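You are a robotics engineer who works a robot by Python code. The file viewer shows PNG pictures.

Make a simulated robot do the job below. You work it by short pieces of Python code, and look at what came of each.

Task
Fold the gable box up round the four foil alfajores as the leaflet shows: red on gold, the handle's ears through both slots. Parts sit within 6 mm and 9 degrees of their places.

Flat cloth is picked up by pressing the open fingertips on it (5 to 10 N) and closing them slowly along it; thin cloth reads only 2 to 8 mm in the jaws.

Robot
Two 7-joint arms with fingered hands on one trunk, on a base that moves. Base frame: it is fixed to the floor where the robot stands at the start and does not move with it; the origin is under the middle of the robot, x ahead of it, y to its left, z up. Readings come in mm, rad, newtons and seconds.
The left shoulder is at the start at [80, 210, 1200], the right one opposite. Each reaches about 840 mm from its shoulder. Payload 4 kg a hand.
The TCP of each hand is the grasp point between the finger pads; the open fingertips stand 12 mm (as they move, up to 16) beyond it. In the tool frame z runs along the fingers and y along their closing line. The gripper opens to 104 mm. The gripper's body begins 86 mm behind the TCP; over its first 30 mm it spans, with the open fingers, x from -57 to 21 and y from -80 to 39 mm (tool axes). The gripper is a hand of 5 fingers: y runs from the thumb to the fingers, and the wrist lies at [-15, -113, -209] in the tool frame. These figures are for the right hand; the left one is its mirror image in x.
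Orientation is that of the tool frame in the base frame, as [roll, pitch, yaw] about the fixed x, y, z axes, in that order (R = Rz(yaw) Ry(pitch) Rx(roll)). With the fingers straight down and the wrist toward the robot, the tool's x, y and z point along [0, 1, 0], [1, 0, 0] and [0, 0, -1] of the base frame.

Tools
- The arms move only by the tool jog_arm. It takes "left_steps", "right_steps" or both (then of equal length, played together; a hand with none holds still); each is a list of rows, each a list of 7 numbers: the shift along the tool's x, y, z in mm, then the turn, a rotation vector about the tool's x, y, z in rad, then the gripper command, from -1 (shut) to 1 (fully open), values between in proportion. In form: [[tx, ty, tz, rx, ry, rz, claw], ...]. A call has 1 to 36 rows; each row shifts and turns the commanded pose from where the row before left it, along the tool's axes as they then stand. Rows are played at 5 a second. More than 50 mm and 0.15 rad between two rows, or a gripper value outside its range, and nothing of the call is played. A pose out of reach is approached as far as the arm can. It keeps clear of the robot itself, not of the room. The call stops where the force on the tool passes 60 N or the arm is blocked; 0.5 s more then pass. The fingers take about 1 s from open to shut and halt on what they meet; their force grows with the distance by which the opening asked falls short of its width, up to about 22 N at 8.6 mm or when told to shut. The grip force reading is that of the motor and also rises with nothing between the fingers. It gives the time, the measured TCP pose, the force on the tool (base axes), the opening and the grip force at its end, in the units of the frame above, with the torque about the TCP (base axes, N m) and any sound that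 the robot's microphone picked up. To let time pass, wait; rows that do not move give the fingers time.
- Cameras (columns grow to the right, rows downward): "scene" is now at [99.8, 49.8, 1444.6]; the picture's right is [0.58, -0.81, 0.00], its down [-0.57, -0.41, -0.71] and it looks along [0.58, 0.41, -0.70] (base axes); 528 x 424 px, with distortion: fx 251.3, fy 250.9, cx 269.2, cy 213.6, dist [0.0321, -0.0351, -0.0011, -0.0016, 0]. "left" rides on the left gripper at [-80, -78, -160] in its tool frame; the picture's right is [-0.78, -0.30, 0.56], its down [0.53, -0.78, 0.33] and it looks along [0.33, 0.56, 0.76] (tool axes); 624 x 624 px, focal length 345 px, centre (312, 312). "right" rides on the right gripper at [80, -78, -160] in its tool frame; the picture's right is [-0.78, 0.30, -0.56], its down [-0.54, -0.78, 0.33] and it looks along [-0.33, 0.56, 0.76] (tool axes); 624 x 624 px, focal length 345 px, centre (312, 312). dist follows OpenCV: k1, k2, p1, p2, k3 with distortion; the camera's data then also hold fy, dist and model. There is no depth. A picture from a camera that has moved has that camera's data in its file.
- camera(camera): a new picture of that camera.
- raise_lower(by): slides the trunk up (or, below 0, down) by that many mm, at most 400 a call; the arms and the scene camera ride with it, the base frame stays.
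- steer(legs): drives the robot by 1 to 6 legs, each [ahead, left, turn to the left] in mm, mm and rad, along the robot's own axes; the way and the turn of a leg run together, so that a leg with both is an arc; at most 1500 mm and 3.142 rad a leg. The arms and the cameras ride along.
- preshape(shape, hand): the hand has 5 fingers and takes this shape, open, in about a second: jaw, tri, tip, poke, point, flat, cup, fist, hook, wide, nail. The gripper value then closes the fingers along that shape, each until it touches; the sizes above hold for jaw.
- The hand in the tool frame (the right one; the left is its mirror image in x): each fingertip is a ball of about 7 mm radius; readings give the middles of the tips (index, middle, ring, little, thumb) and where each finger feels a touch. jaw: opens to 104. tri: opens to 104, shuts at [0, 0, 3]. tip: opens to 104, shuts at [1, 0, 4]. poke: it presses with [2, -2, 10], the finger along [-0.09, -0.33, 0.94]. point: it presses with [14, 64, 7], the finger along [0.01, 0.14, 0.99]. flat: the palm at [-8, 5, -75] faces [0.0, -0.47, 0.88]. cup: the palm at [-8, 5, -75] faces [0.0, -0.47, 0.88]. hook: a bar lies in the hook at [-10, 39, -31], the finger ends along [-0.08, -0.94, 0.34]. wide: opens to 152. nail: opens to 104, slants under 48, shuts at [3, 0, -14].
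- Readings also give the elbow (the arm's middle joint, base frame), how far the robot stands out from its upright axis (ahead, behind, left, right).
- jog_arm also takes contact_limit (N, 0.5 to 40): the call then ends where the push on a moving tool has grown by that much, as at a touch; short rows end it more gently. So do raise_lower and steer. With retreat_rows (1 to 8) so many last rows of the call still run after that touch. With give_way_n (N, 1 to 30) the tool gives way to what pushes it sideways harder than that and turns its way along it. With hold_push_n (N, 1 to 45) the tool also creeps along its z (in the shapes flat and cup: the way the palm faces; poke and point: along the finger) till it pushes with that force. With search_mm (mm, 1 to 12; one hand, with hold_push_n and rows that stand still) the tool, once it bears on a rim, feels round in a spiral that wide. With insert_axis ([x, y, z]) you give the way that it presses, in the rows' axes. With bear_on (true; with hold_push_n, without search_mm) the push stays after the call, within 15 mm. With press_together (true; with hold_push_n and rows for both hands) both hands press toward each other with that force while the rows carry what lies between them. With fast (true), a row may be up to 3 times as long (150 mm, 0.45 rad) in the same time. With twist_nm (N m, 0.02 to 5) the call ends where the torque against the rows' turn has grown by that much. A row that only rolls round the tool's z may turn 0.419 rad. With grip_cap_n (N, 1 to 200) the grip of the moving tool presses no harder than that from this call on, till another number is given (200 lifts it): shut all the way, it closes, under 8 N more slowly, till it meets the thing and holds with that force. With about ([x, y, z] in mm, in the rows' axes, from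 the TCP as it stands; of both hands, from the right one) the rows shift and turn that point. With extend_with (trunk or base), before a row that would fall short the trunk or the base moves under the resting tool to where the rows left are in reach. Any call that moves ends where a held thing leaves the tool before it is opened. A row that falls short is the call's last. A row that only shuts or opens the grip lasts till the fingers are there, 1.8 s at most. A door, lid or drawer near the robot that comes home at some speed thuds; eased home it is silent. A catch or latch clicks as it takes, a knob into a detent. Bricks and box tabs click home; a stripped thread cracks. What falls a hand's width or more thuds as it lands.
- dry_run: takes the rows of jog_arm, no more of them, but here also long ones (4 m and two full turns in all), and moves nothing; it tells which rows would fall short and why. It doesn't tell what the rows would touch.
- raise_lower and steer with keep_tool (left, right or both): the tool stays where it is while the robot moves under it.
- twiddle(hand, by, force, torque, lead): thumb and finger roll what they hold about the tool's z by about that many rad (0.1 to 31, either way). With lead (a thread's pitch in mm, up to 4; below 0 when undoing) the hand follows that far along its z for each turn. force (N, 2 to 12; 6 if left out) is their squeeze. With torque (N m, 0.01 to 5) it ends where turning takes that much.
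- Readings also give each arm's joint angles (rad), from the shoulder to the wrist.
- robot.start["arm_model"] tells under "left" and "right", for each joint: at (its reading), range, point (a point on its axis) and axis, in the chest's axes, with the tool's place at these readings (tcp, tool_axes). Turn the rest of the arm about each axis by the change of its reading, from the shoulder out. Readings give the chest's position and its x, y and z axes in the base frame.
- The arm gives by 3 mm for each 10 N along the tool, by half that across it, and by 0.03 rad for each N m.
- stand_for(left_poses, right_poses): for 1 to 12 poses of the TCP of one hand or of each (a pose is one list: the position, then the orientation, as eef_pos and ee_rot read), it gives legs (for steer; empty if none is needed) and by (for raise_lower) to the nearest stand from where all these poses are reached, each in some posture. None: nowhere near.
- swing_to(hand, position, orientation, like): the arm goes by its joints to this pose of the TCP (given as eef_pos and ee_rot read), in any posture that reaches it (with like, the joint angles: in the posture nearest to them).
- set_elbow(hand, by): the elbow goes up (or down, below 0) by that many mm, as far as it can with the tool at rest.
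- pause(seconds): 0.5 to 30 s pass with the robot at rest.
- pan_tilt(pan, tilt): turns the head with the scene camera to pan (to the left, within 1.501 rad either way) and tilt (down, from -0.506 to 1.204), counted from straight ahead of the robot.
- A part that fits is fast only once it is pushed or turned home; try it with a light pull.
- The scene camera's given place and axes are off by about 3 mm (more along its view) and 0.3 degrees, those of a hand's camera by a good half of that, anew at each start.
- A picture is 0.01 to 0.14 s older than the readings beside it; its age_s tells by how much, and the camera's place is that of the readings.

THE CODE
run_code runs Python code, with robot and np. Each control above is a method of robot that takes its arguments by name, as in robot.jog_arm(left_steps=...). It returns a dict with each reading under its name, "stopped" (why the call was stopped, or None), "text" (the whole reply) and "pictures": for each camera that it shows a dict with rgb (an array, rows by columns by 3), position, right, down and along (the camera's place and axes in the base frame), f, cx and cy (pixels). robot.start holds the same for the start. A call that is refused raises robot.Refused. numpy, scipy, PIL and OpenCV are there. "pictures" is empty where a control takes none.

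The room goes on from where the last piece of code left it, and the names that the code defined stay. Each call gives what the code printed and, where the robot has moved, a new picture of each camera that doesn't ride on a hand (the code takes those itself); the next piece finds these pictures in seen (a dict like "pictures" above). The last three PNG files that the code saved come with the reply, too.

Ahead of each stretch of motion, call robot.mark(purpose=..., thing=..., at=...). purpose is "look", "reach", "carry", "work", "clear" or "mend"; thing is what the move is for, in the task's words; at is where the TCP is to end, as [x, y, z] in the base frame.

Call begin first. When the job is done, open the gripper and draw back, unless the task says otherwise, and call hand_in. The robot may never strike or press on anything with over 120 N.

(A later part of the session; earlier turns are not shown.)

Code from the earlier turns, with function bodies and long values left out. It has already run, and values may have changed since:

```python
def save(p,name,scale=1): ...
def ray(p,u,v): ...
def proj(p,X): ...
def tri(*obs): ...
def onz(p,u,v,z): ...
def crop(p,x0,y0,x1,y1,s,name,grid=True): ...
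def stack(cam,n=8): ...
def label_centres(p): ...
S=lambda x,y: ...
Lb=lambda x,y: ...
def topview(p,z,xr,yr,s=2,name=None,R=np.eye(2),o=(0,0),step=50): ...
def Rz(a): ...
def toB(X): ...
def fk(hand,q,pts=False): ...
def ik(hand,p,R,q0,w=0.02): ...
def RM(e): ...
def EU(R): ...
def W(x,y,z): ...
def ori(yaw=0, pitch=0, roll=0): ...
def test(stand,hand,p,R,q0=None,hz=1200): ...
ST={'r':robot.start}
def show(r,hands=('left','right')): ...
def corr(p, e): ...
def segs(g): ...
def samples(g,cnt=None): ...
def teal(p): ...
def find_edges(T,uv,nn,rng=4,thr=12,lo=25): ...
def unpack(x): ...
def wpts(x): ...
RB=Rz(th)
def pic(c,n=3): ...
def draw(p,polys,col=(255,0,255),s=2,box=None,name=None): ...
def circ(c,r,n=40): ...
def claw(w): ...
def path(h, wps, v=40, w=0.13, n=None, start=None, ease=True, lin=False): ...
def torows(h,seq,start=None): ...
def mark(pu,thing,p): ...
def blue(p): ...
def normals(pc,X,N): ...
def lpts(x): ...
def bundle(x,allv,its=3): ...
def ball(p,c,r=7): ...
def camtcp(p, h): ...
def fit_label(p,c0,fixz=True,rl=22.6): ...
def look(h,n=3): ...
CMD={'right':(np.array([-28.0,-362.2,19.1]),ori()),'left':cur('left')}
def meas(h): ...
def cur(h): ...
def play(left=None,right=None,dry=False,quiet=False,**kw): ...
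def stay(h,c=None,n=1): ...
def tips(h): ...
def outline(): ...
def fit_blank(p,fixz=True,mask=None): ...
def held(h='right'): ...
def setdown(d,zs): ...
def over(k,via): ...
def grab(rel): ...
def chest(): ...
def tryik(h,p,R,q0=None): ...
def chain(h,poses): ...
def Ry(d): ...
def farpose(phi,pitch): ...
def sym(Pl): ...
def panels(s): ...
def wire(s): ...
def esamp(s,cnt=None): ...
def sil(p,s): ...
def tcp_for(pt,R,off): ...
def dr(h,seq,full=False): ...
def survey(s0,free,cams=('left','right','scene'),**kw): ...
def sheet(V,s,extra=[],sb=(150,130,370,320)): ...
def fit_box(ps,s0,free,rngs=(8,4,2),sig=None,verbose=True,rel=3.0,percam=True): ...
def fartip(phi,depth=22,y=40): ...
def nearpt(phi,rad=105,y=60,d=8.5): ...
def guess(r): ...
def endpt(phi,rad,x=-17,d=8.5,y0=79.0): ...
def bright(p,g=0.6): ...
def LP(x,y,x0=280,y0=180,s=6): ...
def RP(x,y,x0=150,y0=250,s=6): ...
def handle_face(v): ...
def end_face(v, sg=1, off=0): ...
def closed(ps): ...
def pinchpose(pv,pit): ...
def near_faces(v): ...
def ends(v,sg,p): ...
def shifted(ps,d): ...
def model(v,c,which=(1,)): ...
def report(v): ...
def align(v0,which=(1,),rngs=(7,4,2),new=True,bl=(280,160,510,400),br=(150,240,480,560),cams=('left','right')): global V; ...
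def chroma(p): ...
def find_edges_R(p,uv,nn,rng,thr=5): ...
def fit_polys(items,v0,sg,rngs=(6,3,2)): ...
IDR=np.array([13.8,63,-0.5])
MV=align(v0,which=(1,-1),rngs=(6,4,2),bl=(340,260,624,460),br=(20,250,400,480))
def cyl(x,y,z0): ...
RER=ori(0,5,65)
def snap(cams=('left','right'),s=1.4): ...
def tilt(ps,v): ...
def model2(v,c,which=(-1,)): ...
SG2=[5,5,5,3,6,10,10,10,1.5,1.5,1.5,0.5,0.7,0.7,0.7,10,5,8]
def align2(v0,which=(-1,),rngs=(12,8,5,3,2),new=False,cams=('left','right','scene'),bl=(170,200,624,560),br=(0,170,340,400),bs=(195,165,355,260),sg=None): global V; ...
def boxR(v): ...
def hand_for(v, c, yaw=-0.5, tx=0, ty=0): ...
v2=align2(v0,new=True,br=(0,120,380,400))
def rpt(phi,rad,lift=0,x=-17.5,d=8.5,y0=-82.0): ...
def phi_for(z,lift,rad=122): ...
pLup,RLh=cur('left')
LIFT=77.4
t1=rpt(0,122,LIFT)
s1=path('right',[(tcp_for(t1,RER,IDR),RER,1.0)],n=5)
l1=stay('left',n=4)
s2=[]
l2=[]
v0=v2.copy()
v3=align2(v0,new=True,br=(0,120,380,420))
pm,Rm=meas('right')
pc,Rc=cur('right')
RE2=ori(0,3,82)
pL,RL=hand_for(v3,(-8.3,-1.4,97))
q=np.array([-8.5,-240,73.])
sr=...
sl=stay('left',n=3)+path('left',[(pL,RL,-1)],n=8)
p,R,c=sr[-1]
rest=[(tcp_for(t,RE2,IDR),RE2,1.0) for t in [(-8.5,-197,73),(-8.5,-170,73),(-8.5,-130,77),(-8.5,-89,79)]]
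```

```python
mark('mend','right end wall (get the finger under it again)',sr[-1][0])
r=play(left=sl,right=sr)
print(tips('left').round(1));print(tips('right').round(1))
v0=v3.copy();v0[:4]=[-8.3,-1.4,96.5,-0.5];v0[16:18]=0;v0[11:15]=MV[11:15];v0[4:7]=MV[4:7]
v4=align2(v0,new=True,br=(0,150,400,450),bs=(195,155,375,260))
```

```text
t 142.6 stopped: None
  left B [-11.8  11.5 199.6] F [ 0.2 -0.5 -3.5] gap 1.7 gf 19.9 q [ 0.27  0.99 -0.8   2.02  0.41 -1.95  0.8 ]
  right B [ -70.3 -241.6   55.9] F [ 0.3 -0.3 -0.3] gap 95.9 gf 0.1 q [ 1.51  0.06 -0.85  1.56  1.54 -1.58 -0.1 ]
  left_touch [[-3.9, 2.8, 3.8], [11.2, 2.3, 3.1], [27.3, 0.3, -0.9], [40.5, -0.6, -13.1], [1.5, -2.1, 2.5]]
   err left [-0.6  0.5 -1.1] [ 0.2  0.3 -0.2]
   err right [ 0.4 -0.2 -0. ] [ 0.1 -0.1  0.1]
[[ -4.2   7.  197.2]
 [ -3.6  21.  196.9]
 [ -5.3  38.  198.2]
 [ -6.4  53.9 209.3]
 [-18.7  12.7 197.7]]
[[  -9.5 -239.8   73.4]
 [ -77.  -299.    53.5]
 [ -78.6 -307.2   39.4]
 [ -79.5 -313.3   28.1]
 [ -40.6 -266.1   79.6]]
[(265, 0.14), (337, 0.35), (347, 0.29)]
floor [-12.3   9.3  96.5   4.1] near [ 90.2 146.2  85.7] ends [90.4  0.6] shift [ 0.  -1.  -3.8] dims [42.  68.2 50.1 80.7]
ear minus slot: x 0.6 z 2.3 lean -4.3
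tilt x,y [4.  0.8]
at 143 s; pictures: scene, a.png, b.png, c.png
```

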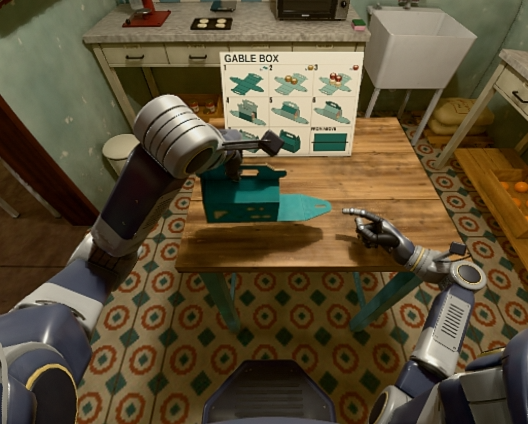

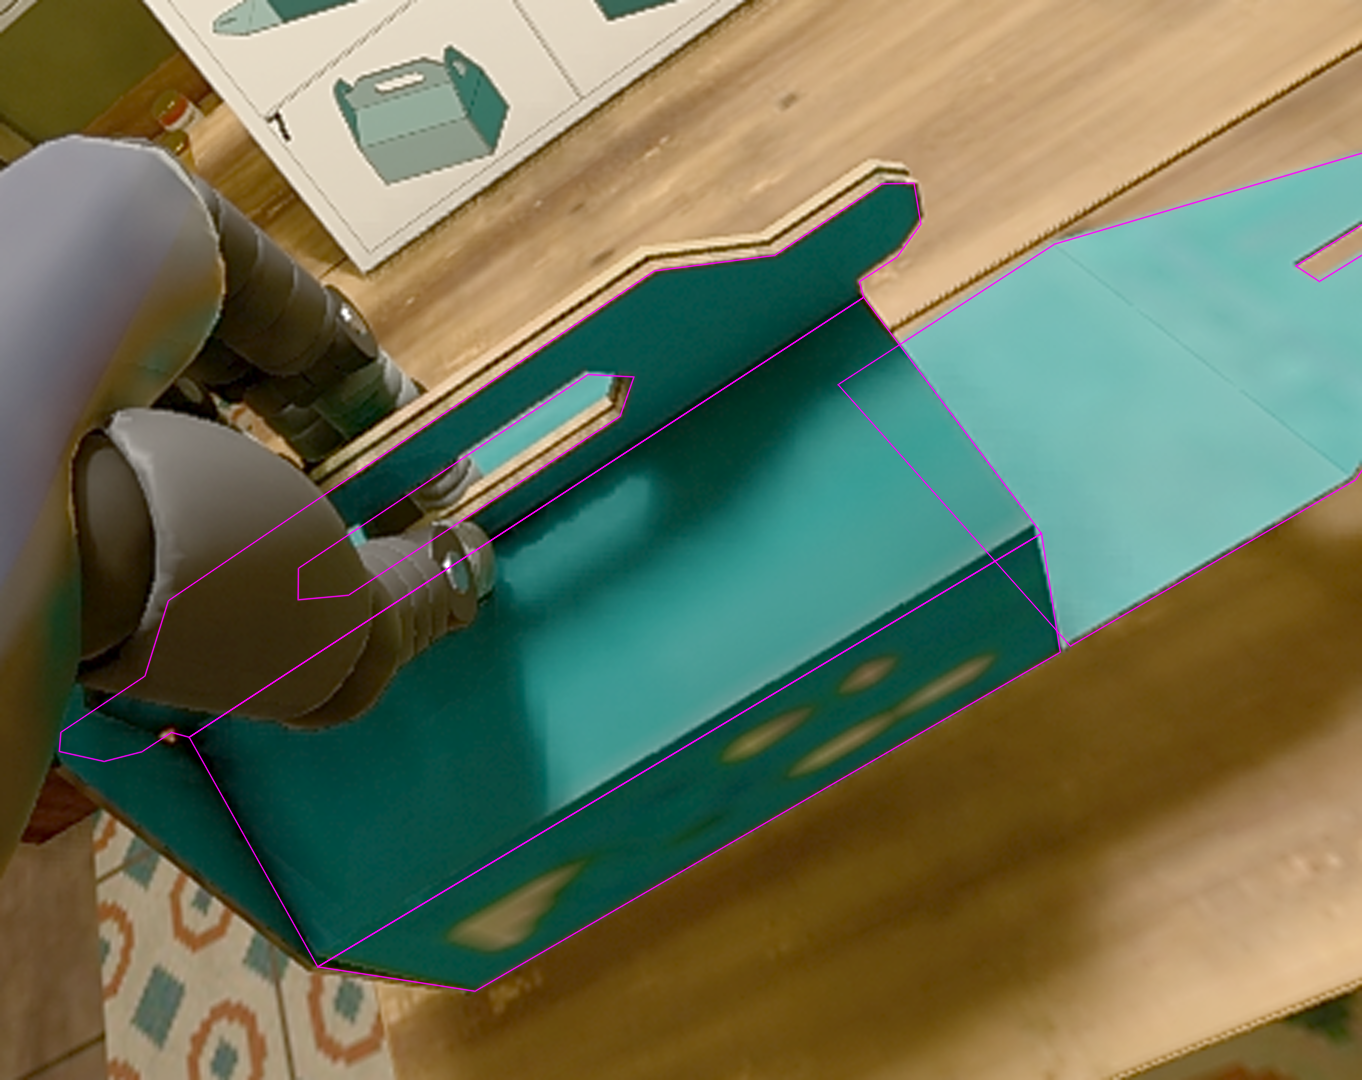

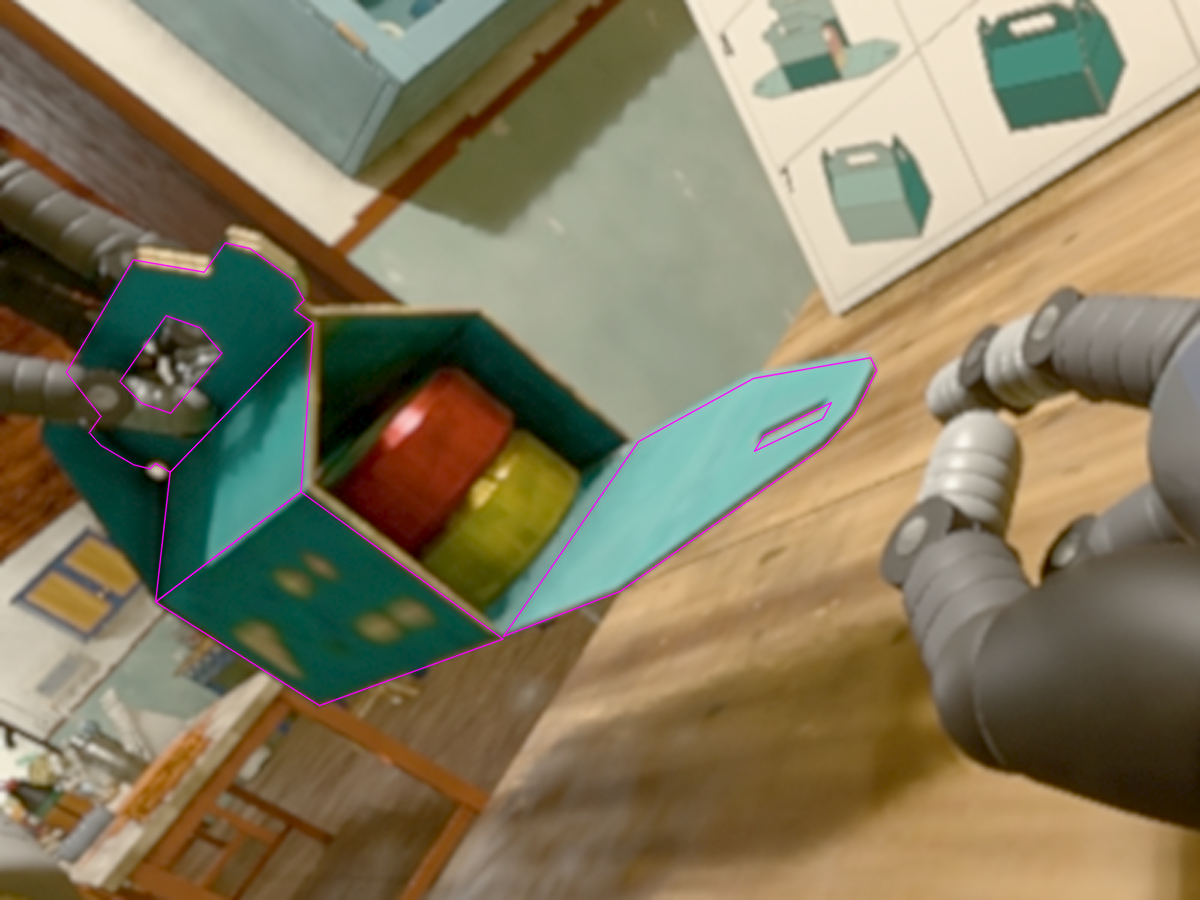

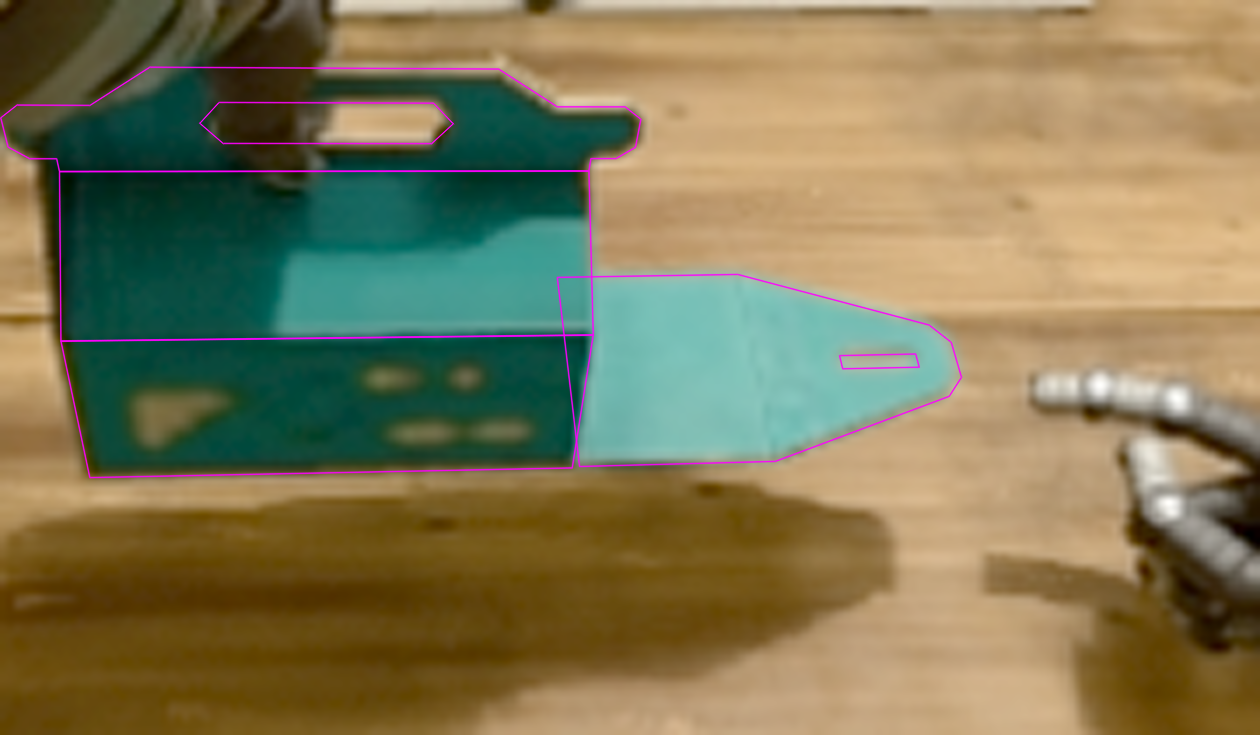

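```python
for k in range(3):
    r=robot.pause(seconds=0.5);ST['r']=r
    V={c:look(c,2)[0] for c in ('left','right','scene')}
    v0=v4.copy();v0[11:15]=MV[11:15]
    v4,e=fit_polys([(V[c],(lambda v,c=c:model2(v,c,(-1,)))) for c in ('left','right','scene')],v0,SG2,(12,8,4,2))
    print(r['clock'],v4[:4].round(1),v4[15:18].round(1),e)
    print('   ',r['left_fingertips'],r['left_finger_gap'],r['left_finger_force'],np.round(r['left_force'],1))
```

```text
143.1 [-10.1   7.5  95.7   3. ] [0.4 3.3 1.2] [(253, 0.22), (327, 0.32), (359, 0.39)]
    [[-3.8, 7.5, 3.7], [9.7, 6.9, 2.6], [26.9, 4.9, 0.1], [41.8, 4.3, -12.3], [0.9, -7.1, 1.0]] 1.7 19.3 [ 0.4 -0.8 -2.8]
143.6 [-11.5   9.3  96.7   4.3] [0.3 4.  0.8] [(264, 0.19), (336, 0.35), (360, 0.37)]
    [[-5.9, 6.9, 4.4], [9.8, 6.7, 3.1], [27.5, 5.3, -0.7], [42.7, 3.8, -12.3], [-0.1, -6.9, 1.7]] 1.2 20.2 [-0.7 -0.9 -3.7]
144.1 [-12.9  12.   97.    5.5] [0.4 5.4 1.5] [(275, 0.24), (341, 0.42), (366, 0.36)]
    [[-4.9, 7.3, 3.6], [9.8, 6.7, 3.1], [27.5, 5.3, -0.7], [42.7, 3.8, -12.3], [-0.1, -6.9, 1.7]] 1.4 20.6 [ 0.   0.7 -3.2]
at 144 s; pictures: scene
```

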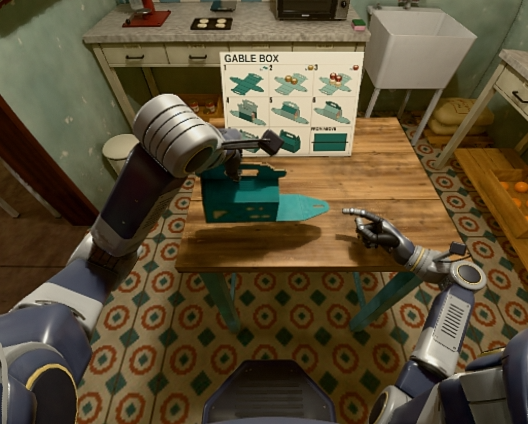

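```python
pL,RL=hand_for(v4,(-8.3,-1.4,112),tx=-1.5)
pL2=pL-[0,0,52]
sl=path('left',[(pL,RL,-1)],n=4)
sl+=[sl[-1]]*3
sl+=path('left',[(pL2,RL,-1)],n=8,start=(pL,RL))
tq=np.array([-7.0,-166,73.])
sr=stay('right',n=2)+path('right',[(tcp_for(tq,RE2,IDR),RE2,1.0)],n=6)
print(pL.round(1),len(sl),len(sr))
mark('mend','right end wall (get the finger under it again)',sr[-1][0])
r=play(left=sl,right=sr,grip_cap_n=15)
print(tips('left').round(1));print(tips('right').round(1))
v0=v4.copy();v0[:4]=[-8.3,-1.4,60,-0.5];v0[16:18]=[-2,0];v0[11:15]=MV[11:15];v0[4:7]=MV[4:7];v0[15]=13
v5=align2(v0,new=True,br=(0,150,400,450),bs=(195,155,375,260))
```

```text
[ -8.7  10.7 213.8] 15 8
t 147.6 stopped: None
  left B [ -8.4  11.2 162.1] F [ 0.1  0.3 -2.8] gap 1.5 gf 15.0 q [ 0.41  0.75 -0.82  2.07  0.41 -1.69  0.67]
  right B [ -69.9 -169.2   55.9] F [-1.  -1.4  0. ] gap 95.9 gf 0.1 q [ 1.45 -0.15 -0.85  1.68  1.38 -1.52 -0.12]
  left_touch [[-6.1, 2.4, 4.3], [10.0, 1.0, 1.6], [26.3, -1.4, -0.9], None, [-0.2, -1.5, 2.7]]
  right_touch [[20.1, 63.4, 0.6], None, None, None, None]
   err left [0.3 0.5 0.4] [-0.1 -0.   0.2]
   err right [-0.7 -1.8 -0. ] [0.1 0.2 0. ]
[[ -2.5   3.9 160. ]
 [  0.7  19.7 158. ]
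 [  0.6  37.2 158.6]
 [  0.6  54.6 166.3]
 [-15.1  10.4 158.5]]
[[  -8.8 -167.1   73.4]
 [ -76.7 -226.6   53.5]
 [ -78.4 -234.8   39.4]
 [ -79.3 -240.9   28.2]
 [ -40.1 -193.7   79.4]]
[(251, 0.24), (320, 0.29), (360, 0.38)]
floor [-7.8 -6.9 56.9 -2.1] near [ 90.4 146.3  86.2] ends [90.4 10.2] shift [ 0.4  0.7 -2.1] dims [43.5 68.5 50.2 80.4]
ear minus slot: x -0.4 z 2.5 lean -3.8
tilt x,y [-3.5  0.1]
at 148 s; pictures: scene, a.png, b.png, c.png
```

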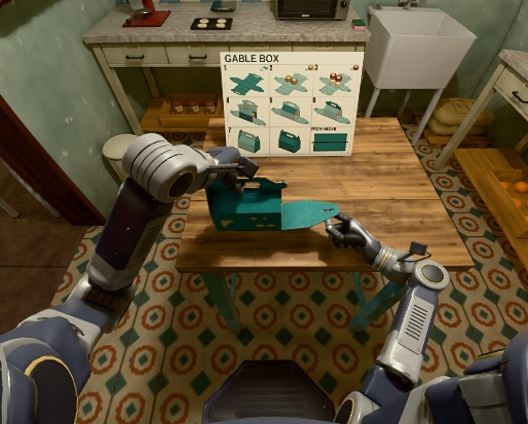

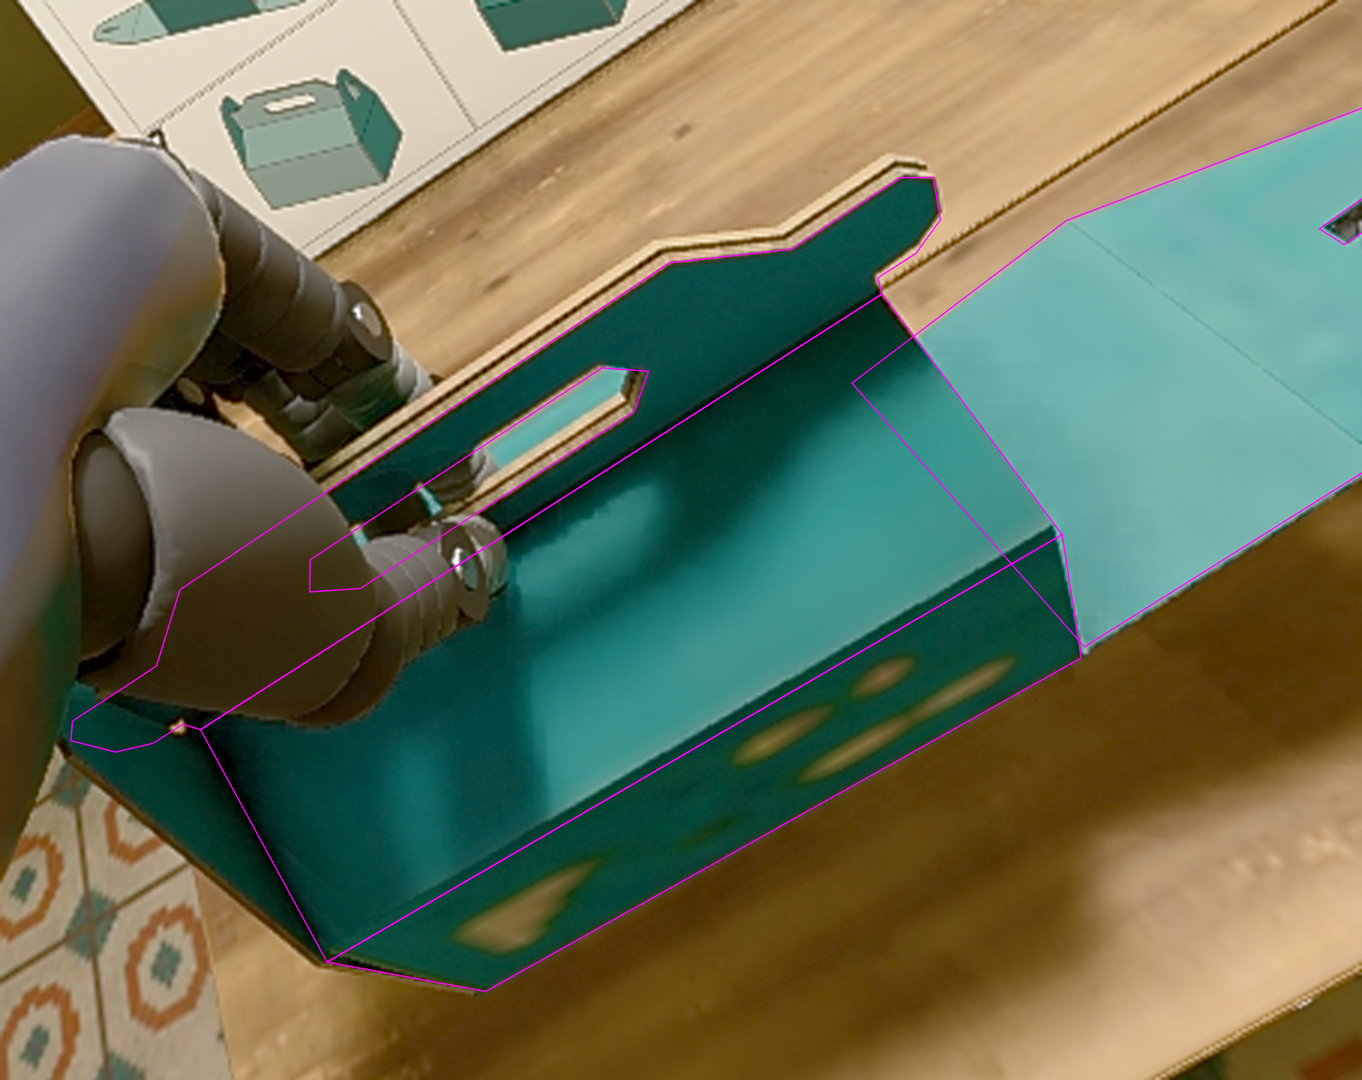

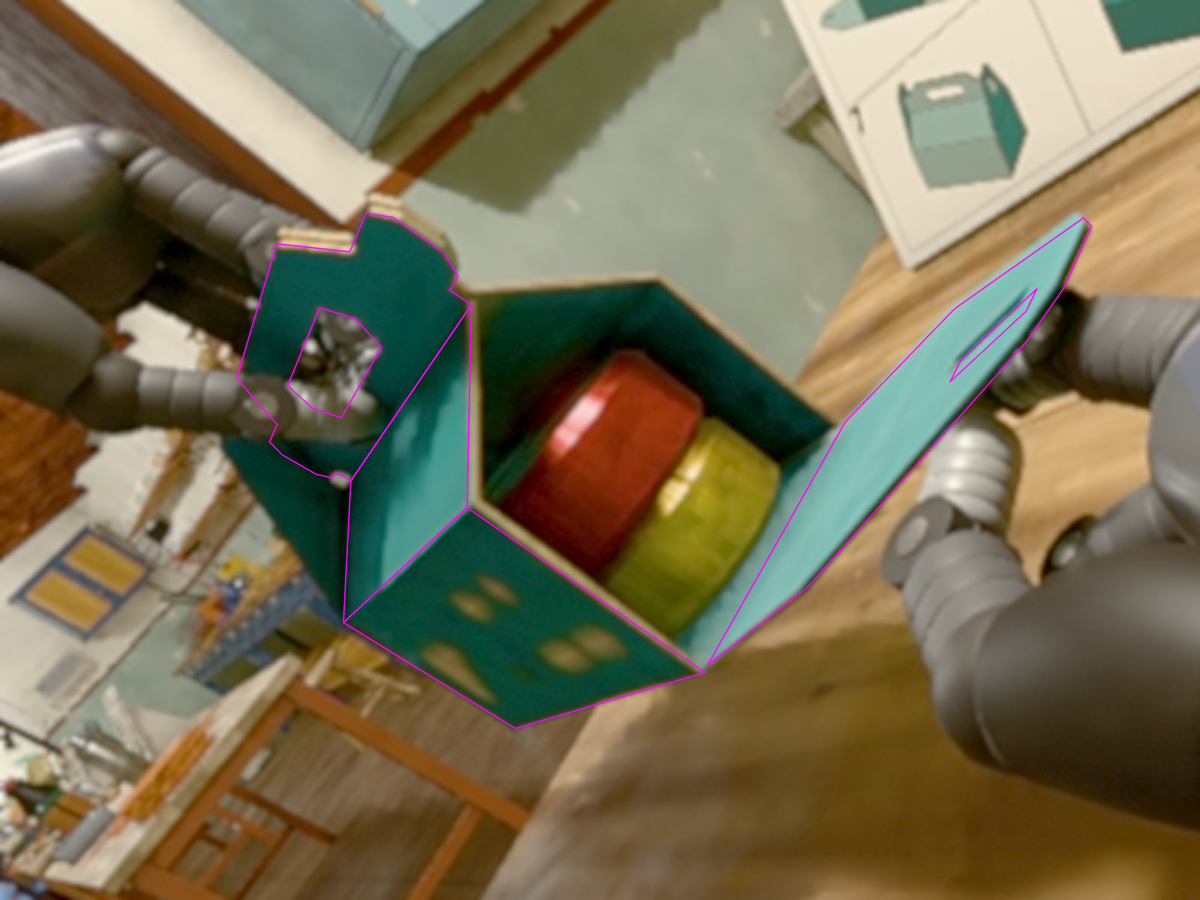

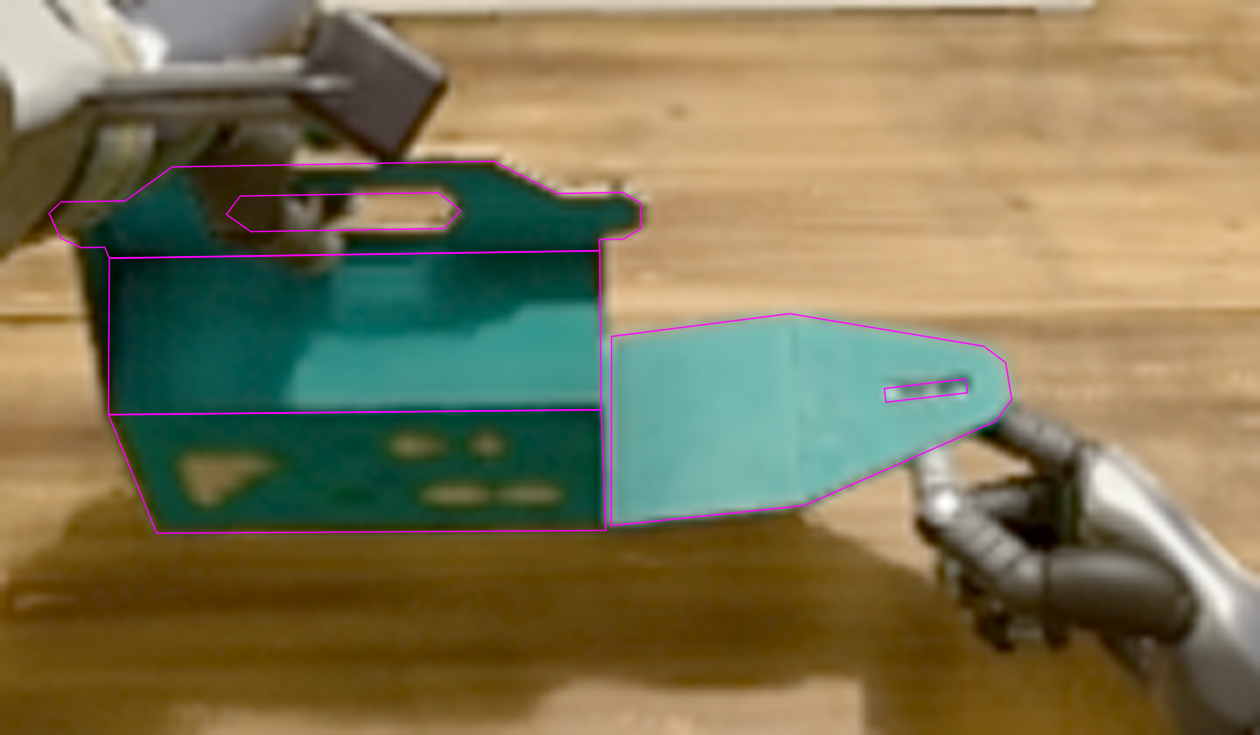

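```python
pL,RL=hand_for(v5,(-8.3,-1.4,-0.5))
sl=path('left',[(pL,RL,-1)],n=12)
p0=cur('left')[0];sr=[]
for p,R,c in sl:
    u=(p0[2]-p[2])/(p0[2]-pL[2]);lf=(58.6+5)*(1-u)+1.2*u;rad=81+12*u;y0=-87+5*u
    a=brentq(lambda a:rpt(a,rad,lf)[2]-73.4,-20,85) if 'brentq' in dir() else None
    if a is None:
        from scipy.optimize import brentq
        a=brentq(lambda a:rpt(a,rad,lf)[2]-73.4,-20,85)
    q=rpt(a,rad,lf,x=-8.5,y0=y0);sr.append((tcp_for(q,RE2,IDR),RE2,1.0));print(round(u,2),round(a,1),q.round(1))
print(pL.round(1))
play(left=sl,right=sr,dry=True)
```

```text
0.03 16.5 [  -8.5 -167.3   73.4]
0.11 19.6 [  -8.5 -166.9   73.4]
0.21 23.6 [  -8.5 -165.9   73.4]
0.3 27.7 [  -8.5 -164.4   73.4]
0.4 31.7 [  -8.5 -162.5   73.4]
0.5 35.8 [  -8.5 -160.    73.4]
0.6 40.0 [  -8.5 -157.1   73.4]
0.7 44.2 [  -8.5 -153.5   73.4]
0.79 48.7 [  -8.5 -149.2   73.4]
0.89 53.3 [  -8.5 -144.1   73.4]
0.97 57.0 [  -8.5 -139.7   73.4]
1.0 58.9 [  -8.5 -137.4   73.4]
[ -9.5  10.2 105.6]
every row is in reach
left fingertips at the last pose, as now bent (base frame): [[503.0, 554.0, 969.0], [500.0, 571.0, 968.0], [494.0, 586.0, 969.0], [488.0, 603.0, 978.0], [489.0, 556.0, 968.0]]
right fingertips at the last pose, as now bent (base frame): [[543.0, 420.0, 939.0], [498.0, 341.0, 920.0], [499.0, 333.0, 905.0], [501.0, 327.0, 894.0], [522.0, 385.0, 945.0]]
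at 148 s; pictures: scene
```

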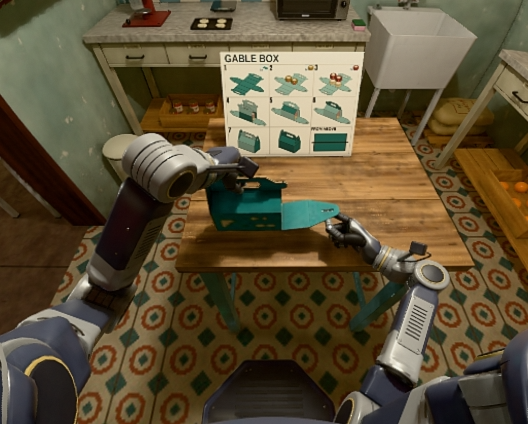

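```python
mark('work','right end wall (fold up)',sr[-1][0])
r=play(left=sl,right=sr)
print(tips('left').round(1));print(tips('right')[0].round(1))
v0=v5.copy();v0[:4]=[-8.3,-1.4,-1,-0.5];v0[16:18]=[0,0];v0[11:15]=MV[11:15];v0[4:7]=MV[4:7];v0[15]=59
v6=align2(v0,new=True,br=(60,180,400,500),bs=(195,175,355,270))
```

```text
t 150.5 stopped: None
  left B [-10.3   9.6 106. ] F [-0.1 -0.9 -1.3] gap 0.8 gf 15.0 q [ 0.46  0.58 -0.96  2.05  0.22 -1.58  0.62]
  right B [ -69.6 -139.8   56.1] F [-0.2 -0.3 -0.7] gap 95.9 gf 0.0 q [ 1.4  -0.23 -0.85  1.72  1.32 -1.48 -0.13]
  left_touch [[-6.7, 2.8, 3.8], [11.2, 1.0, 3.0], [27.4, -0.1, -0.9], None, [0.6, -2.5, 3.8]]
  right_touch [[18.4, 66.4, 5.2], None, None, None, None]
   err left [-0.8 -0.6  0.4] [ 0.2 -0.1 -0. ]
   err right [ 1.1 -1.  -0.2] [0.1 0.2 0. ]
[[ -3.8   3.4 104.2]
 [ -1.2  19.4 102.2]
 [ -2.4  36.4 103.3]
 [ -2.3  52.9 113.1]
 [-16.7  10.6 102.9]]
[  -8.5 -137.7   73.6]
[(240, 0.32), (284, 0.32), (281, 0.32)]
floor [-7.6 -6.5  2.2 -1.4] near [ 93.2 146.3  86.7] ends [90.4 56.9] shift [ 0.7  0.3 -2.4] dims [43.9 67.8 49.  81.5]
ear minus slot: x 1.7 z 1.1 lean -3.3
tilt x,y [-2.9 -1. ]
at 150 s; pictures: scene, a.png, b.png, c.png
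```

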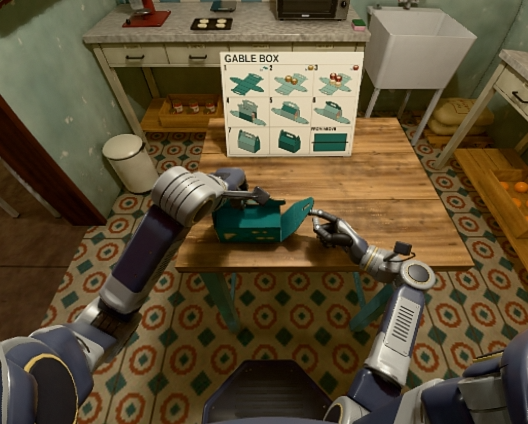

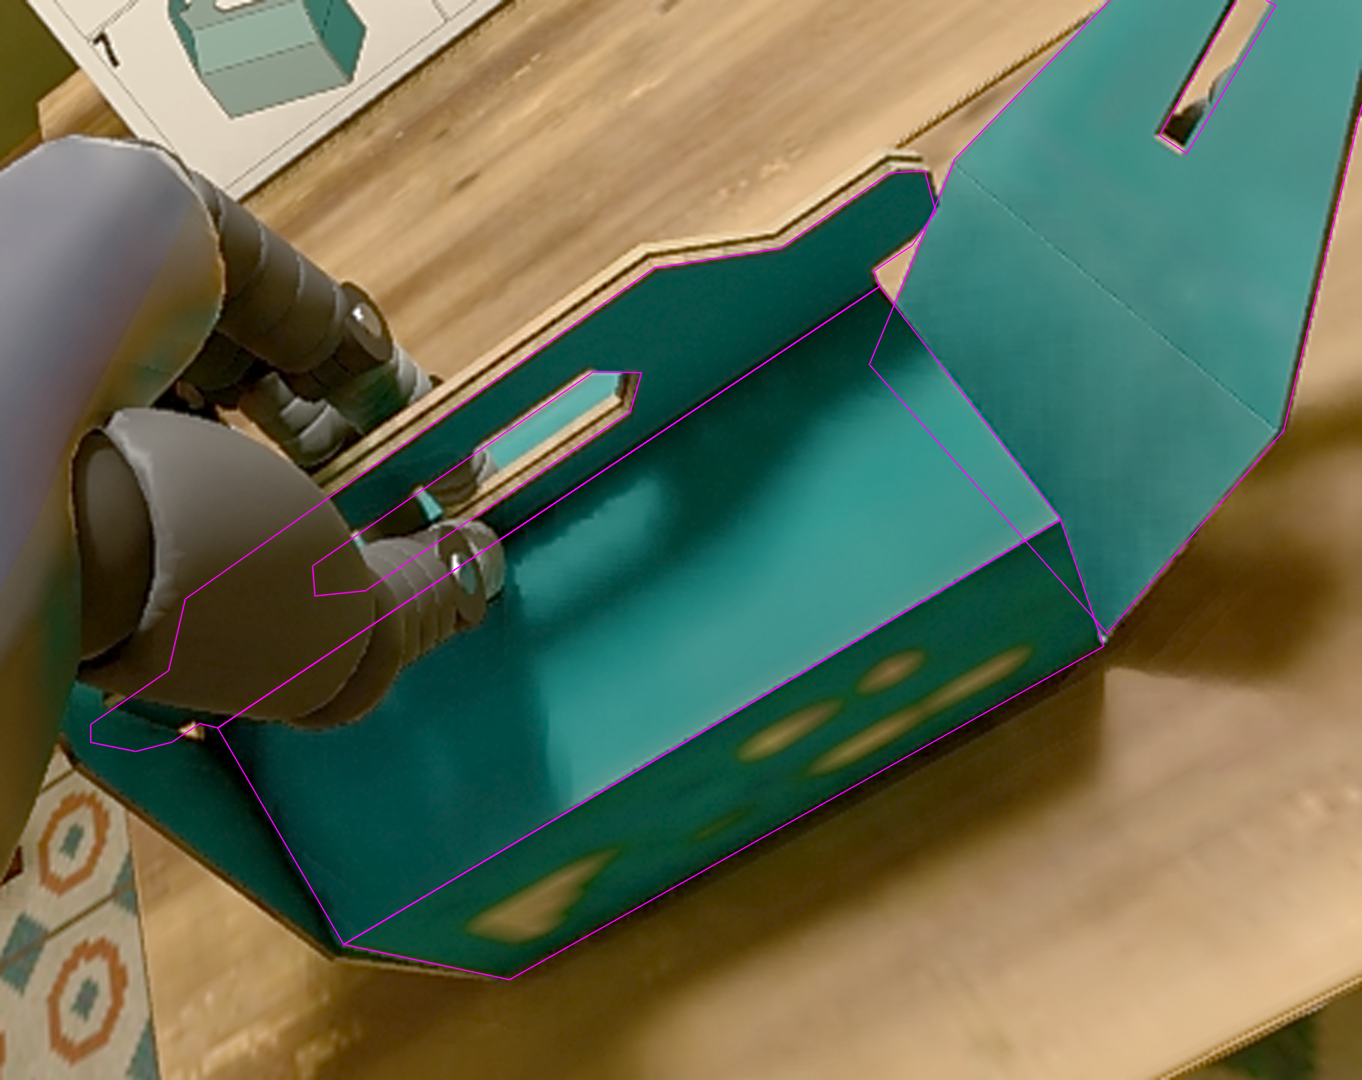

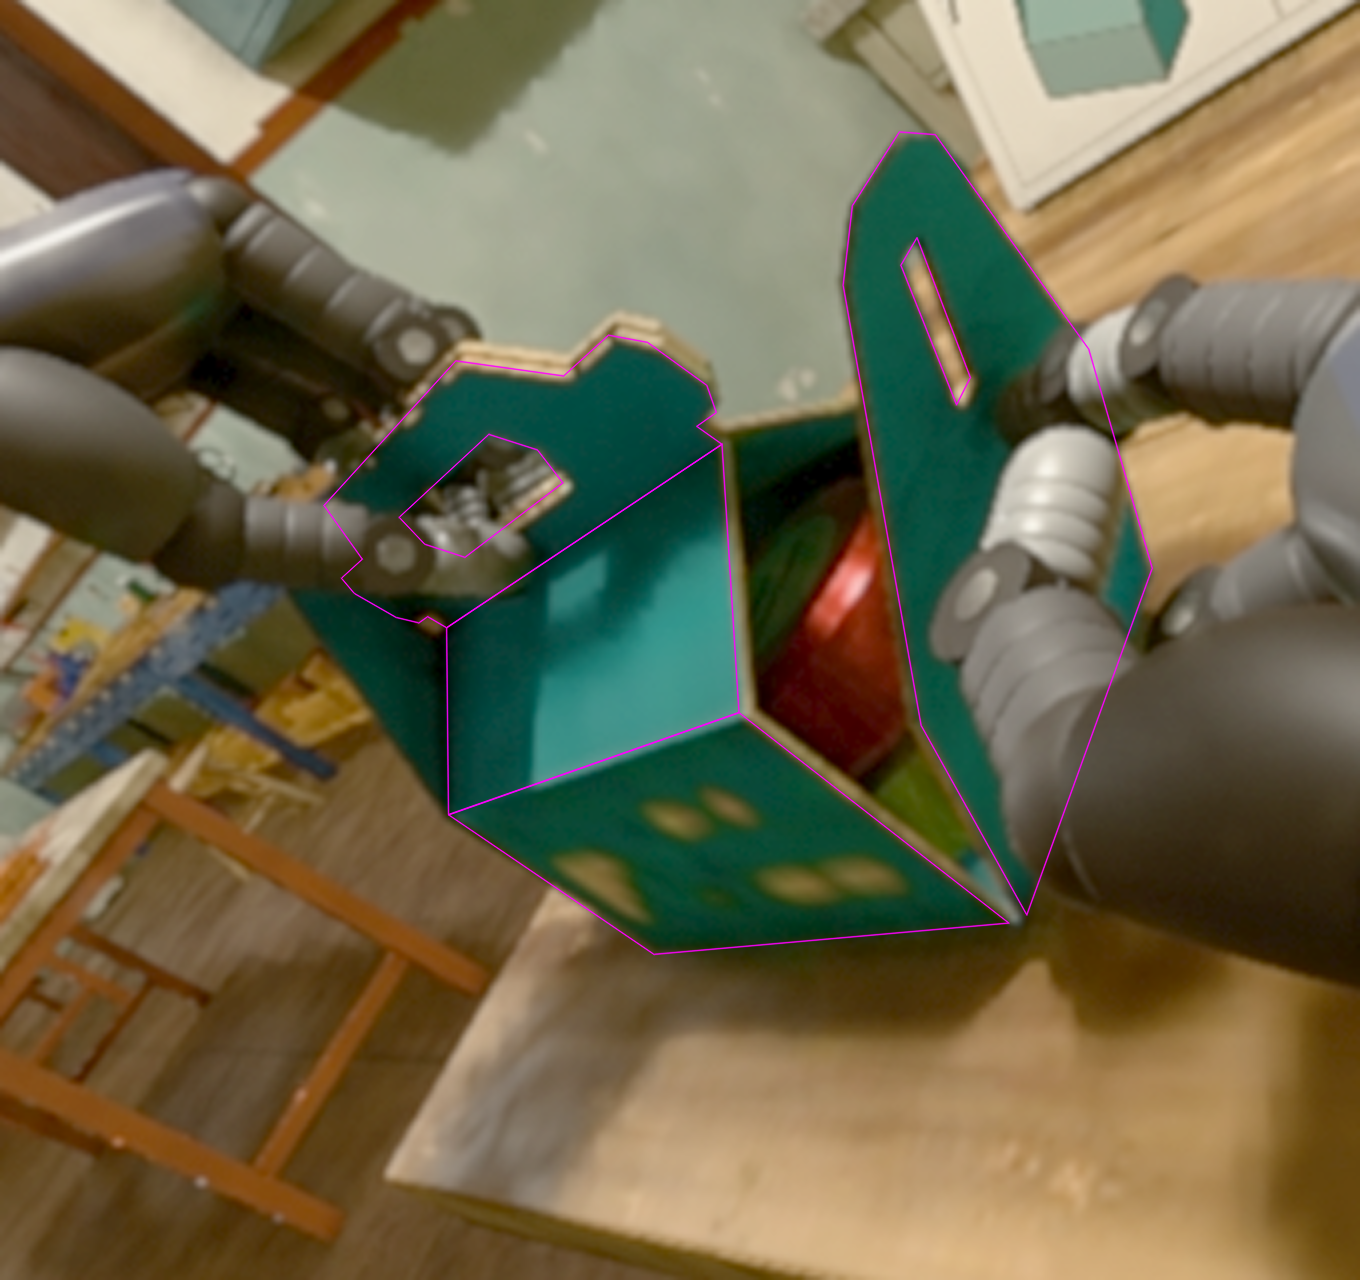

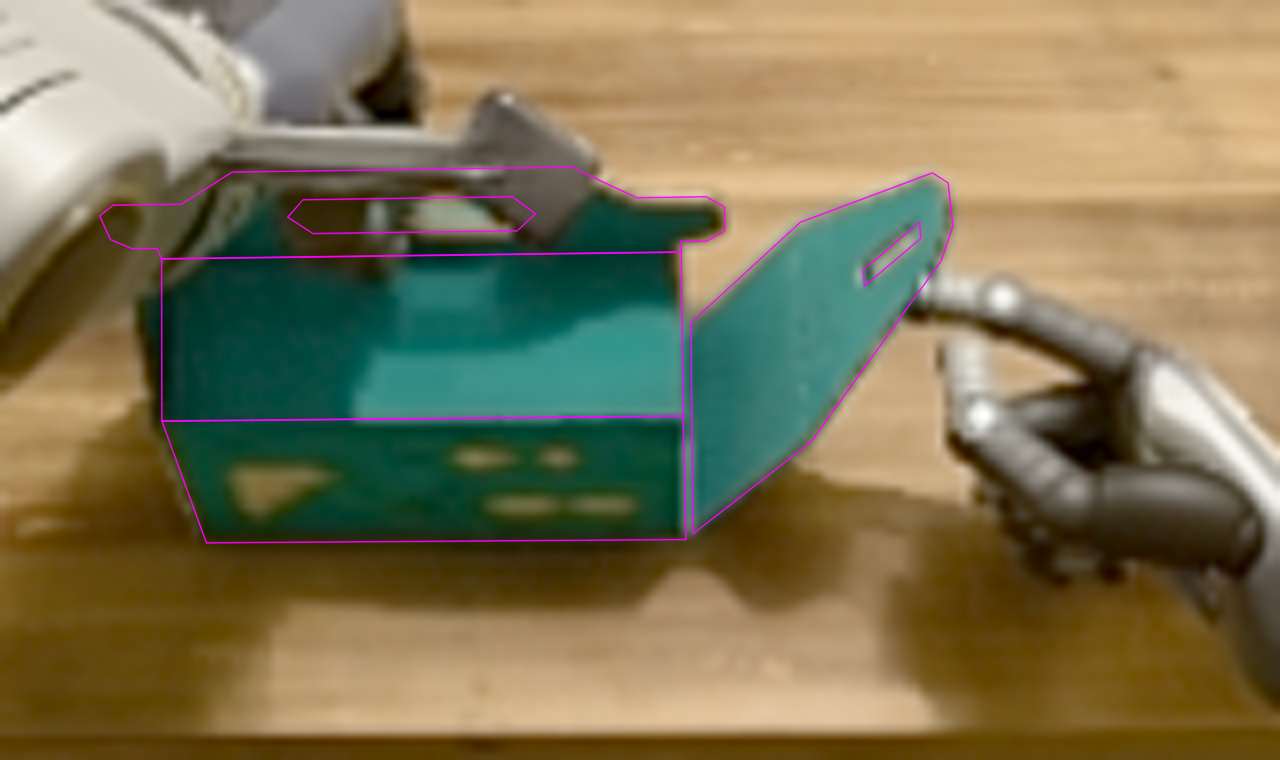

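```python
pL,RL=hand_for(v6,(-7.6,-6.5,-2.3),yaw=-1.0)
sl=path('left',[(pL,RL,-1)],n=5)
wp=[(tcp_for(rpt(a,rad,0,x=-9.0,y0=-86.5),RE2,IDR),RE2,1.0) for a,rad in ((70,85),(79,82))]
sr=path('right',wp,n=8)
print(pL.round(1),[ (p+RB.T@R@np.array(IDR)).round(1).tolist() for p,R,c in sr])
mark('work','right end wall (fold up)',sr[-1][0])
r=play(left=sl,right=sr)
print(tips('left').round(1));print(tips('right')[0].round(1))
v0=v6.copy();v0[:4]=[-7.6,-6.5,-1.7,-1];v0[16:18]=[0,0];v0[11:15]=MV[11:15];v0[4:7]=MV[4:7];v0[15]=79
v7=align2(v0,new=True,br=(120,220,400,520),bs=(195,175,355,270),bl=(300,170,624,450))
```

```text
[ -8.6   4.4 102.3] [[-8.4, -136.1, 73.3], [-8.6, -132.8, 73.4], [-8.9, -128.4, 73.6], [-9.0, -124.0, 73.9], [-9.0, -119.6, 74.4], [-9.0, -115.3, 75.0], [-9.0, -112.0, 75.6], [-9.0, -110.5, 75.9]]
t 152.4 stopped: None
  left B [ -8.9   5.1 103.4] F [-0.4  1.1 -2.1] gap 0.9 gf 14.8 q [ 0.41  0.62 -0.96  2.02  0.19 -1.62  0.65]
  right B [ -70.8 -111.2   59.3] F [-0.3 -0.1 -0.3] gap 95.9 gf 0.0 q [ 1.39 -0.31 -0.87  1.75  1.26 -1.45 -0.14]
  left_touch [[-6.0, 1.8, 3.9], [11.5, 1.1, 2.7], [27.5, -0.8, -0.9], None, [0.8, -2.0, 3.6]]
  right_touch [[19.1, 68.1, 5.2], None, None, None, None]
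   err left [-0.3  0.7  1.2] [-0.2 -0.3 -0.1]
   err right [0.4 0.7 0.5] [0.1 0.1 0. ]
[[ -2.4  -1.  101.3]
 [  0.1  15.1  99.9]
 [  0.1  31.7 101.8]
 [ -1.1  48.1 112.4]
 [-15.3   6.2 100.5]]
[  -9.7 -109.    76.9]
[(220, 0.35), (283, 0.25), (251, 0.2)]
floor [-7.5 -6.7 -2.1 -1.6] near [ 91.3 148.2  86.5] ends [90.4 77.1] shift [ 1.5  1.2 -1.5] dims [43.6 68.  49.5 80.1]
ear minus slot: x 1.0 z 0.3 lean -3.5
tilt x,y [-0.3 -0.4]
at 152 s; pictures: scene, a.png, b.png, c.png
```

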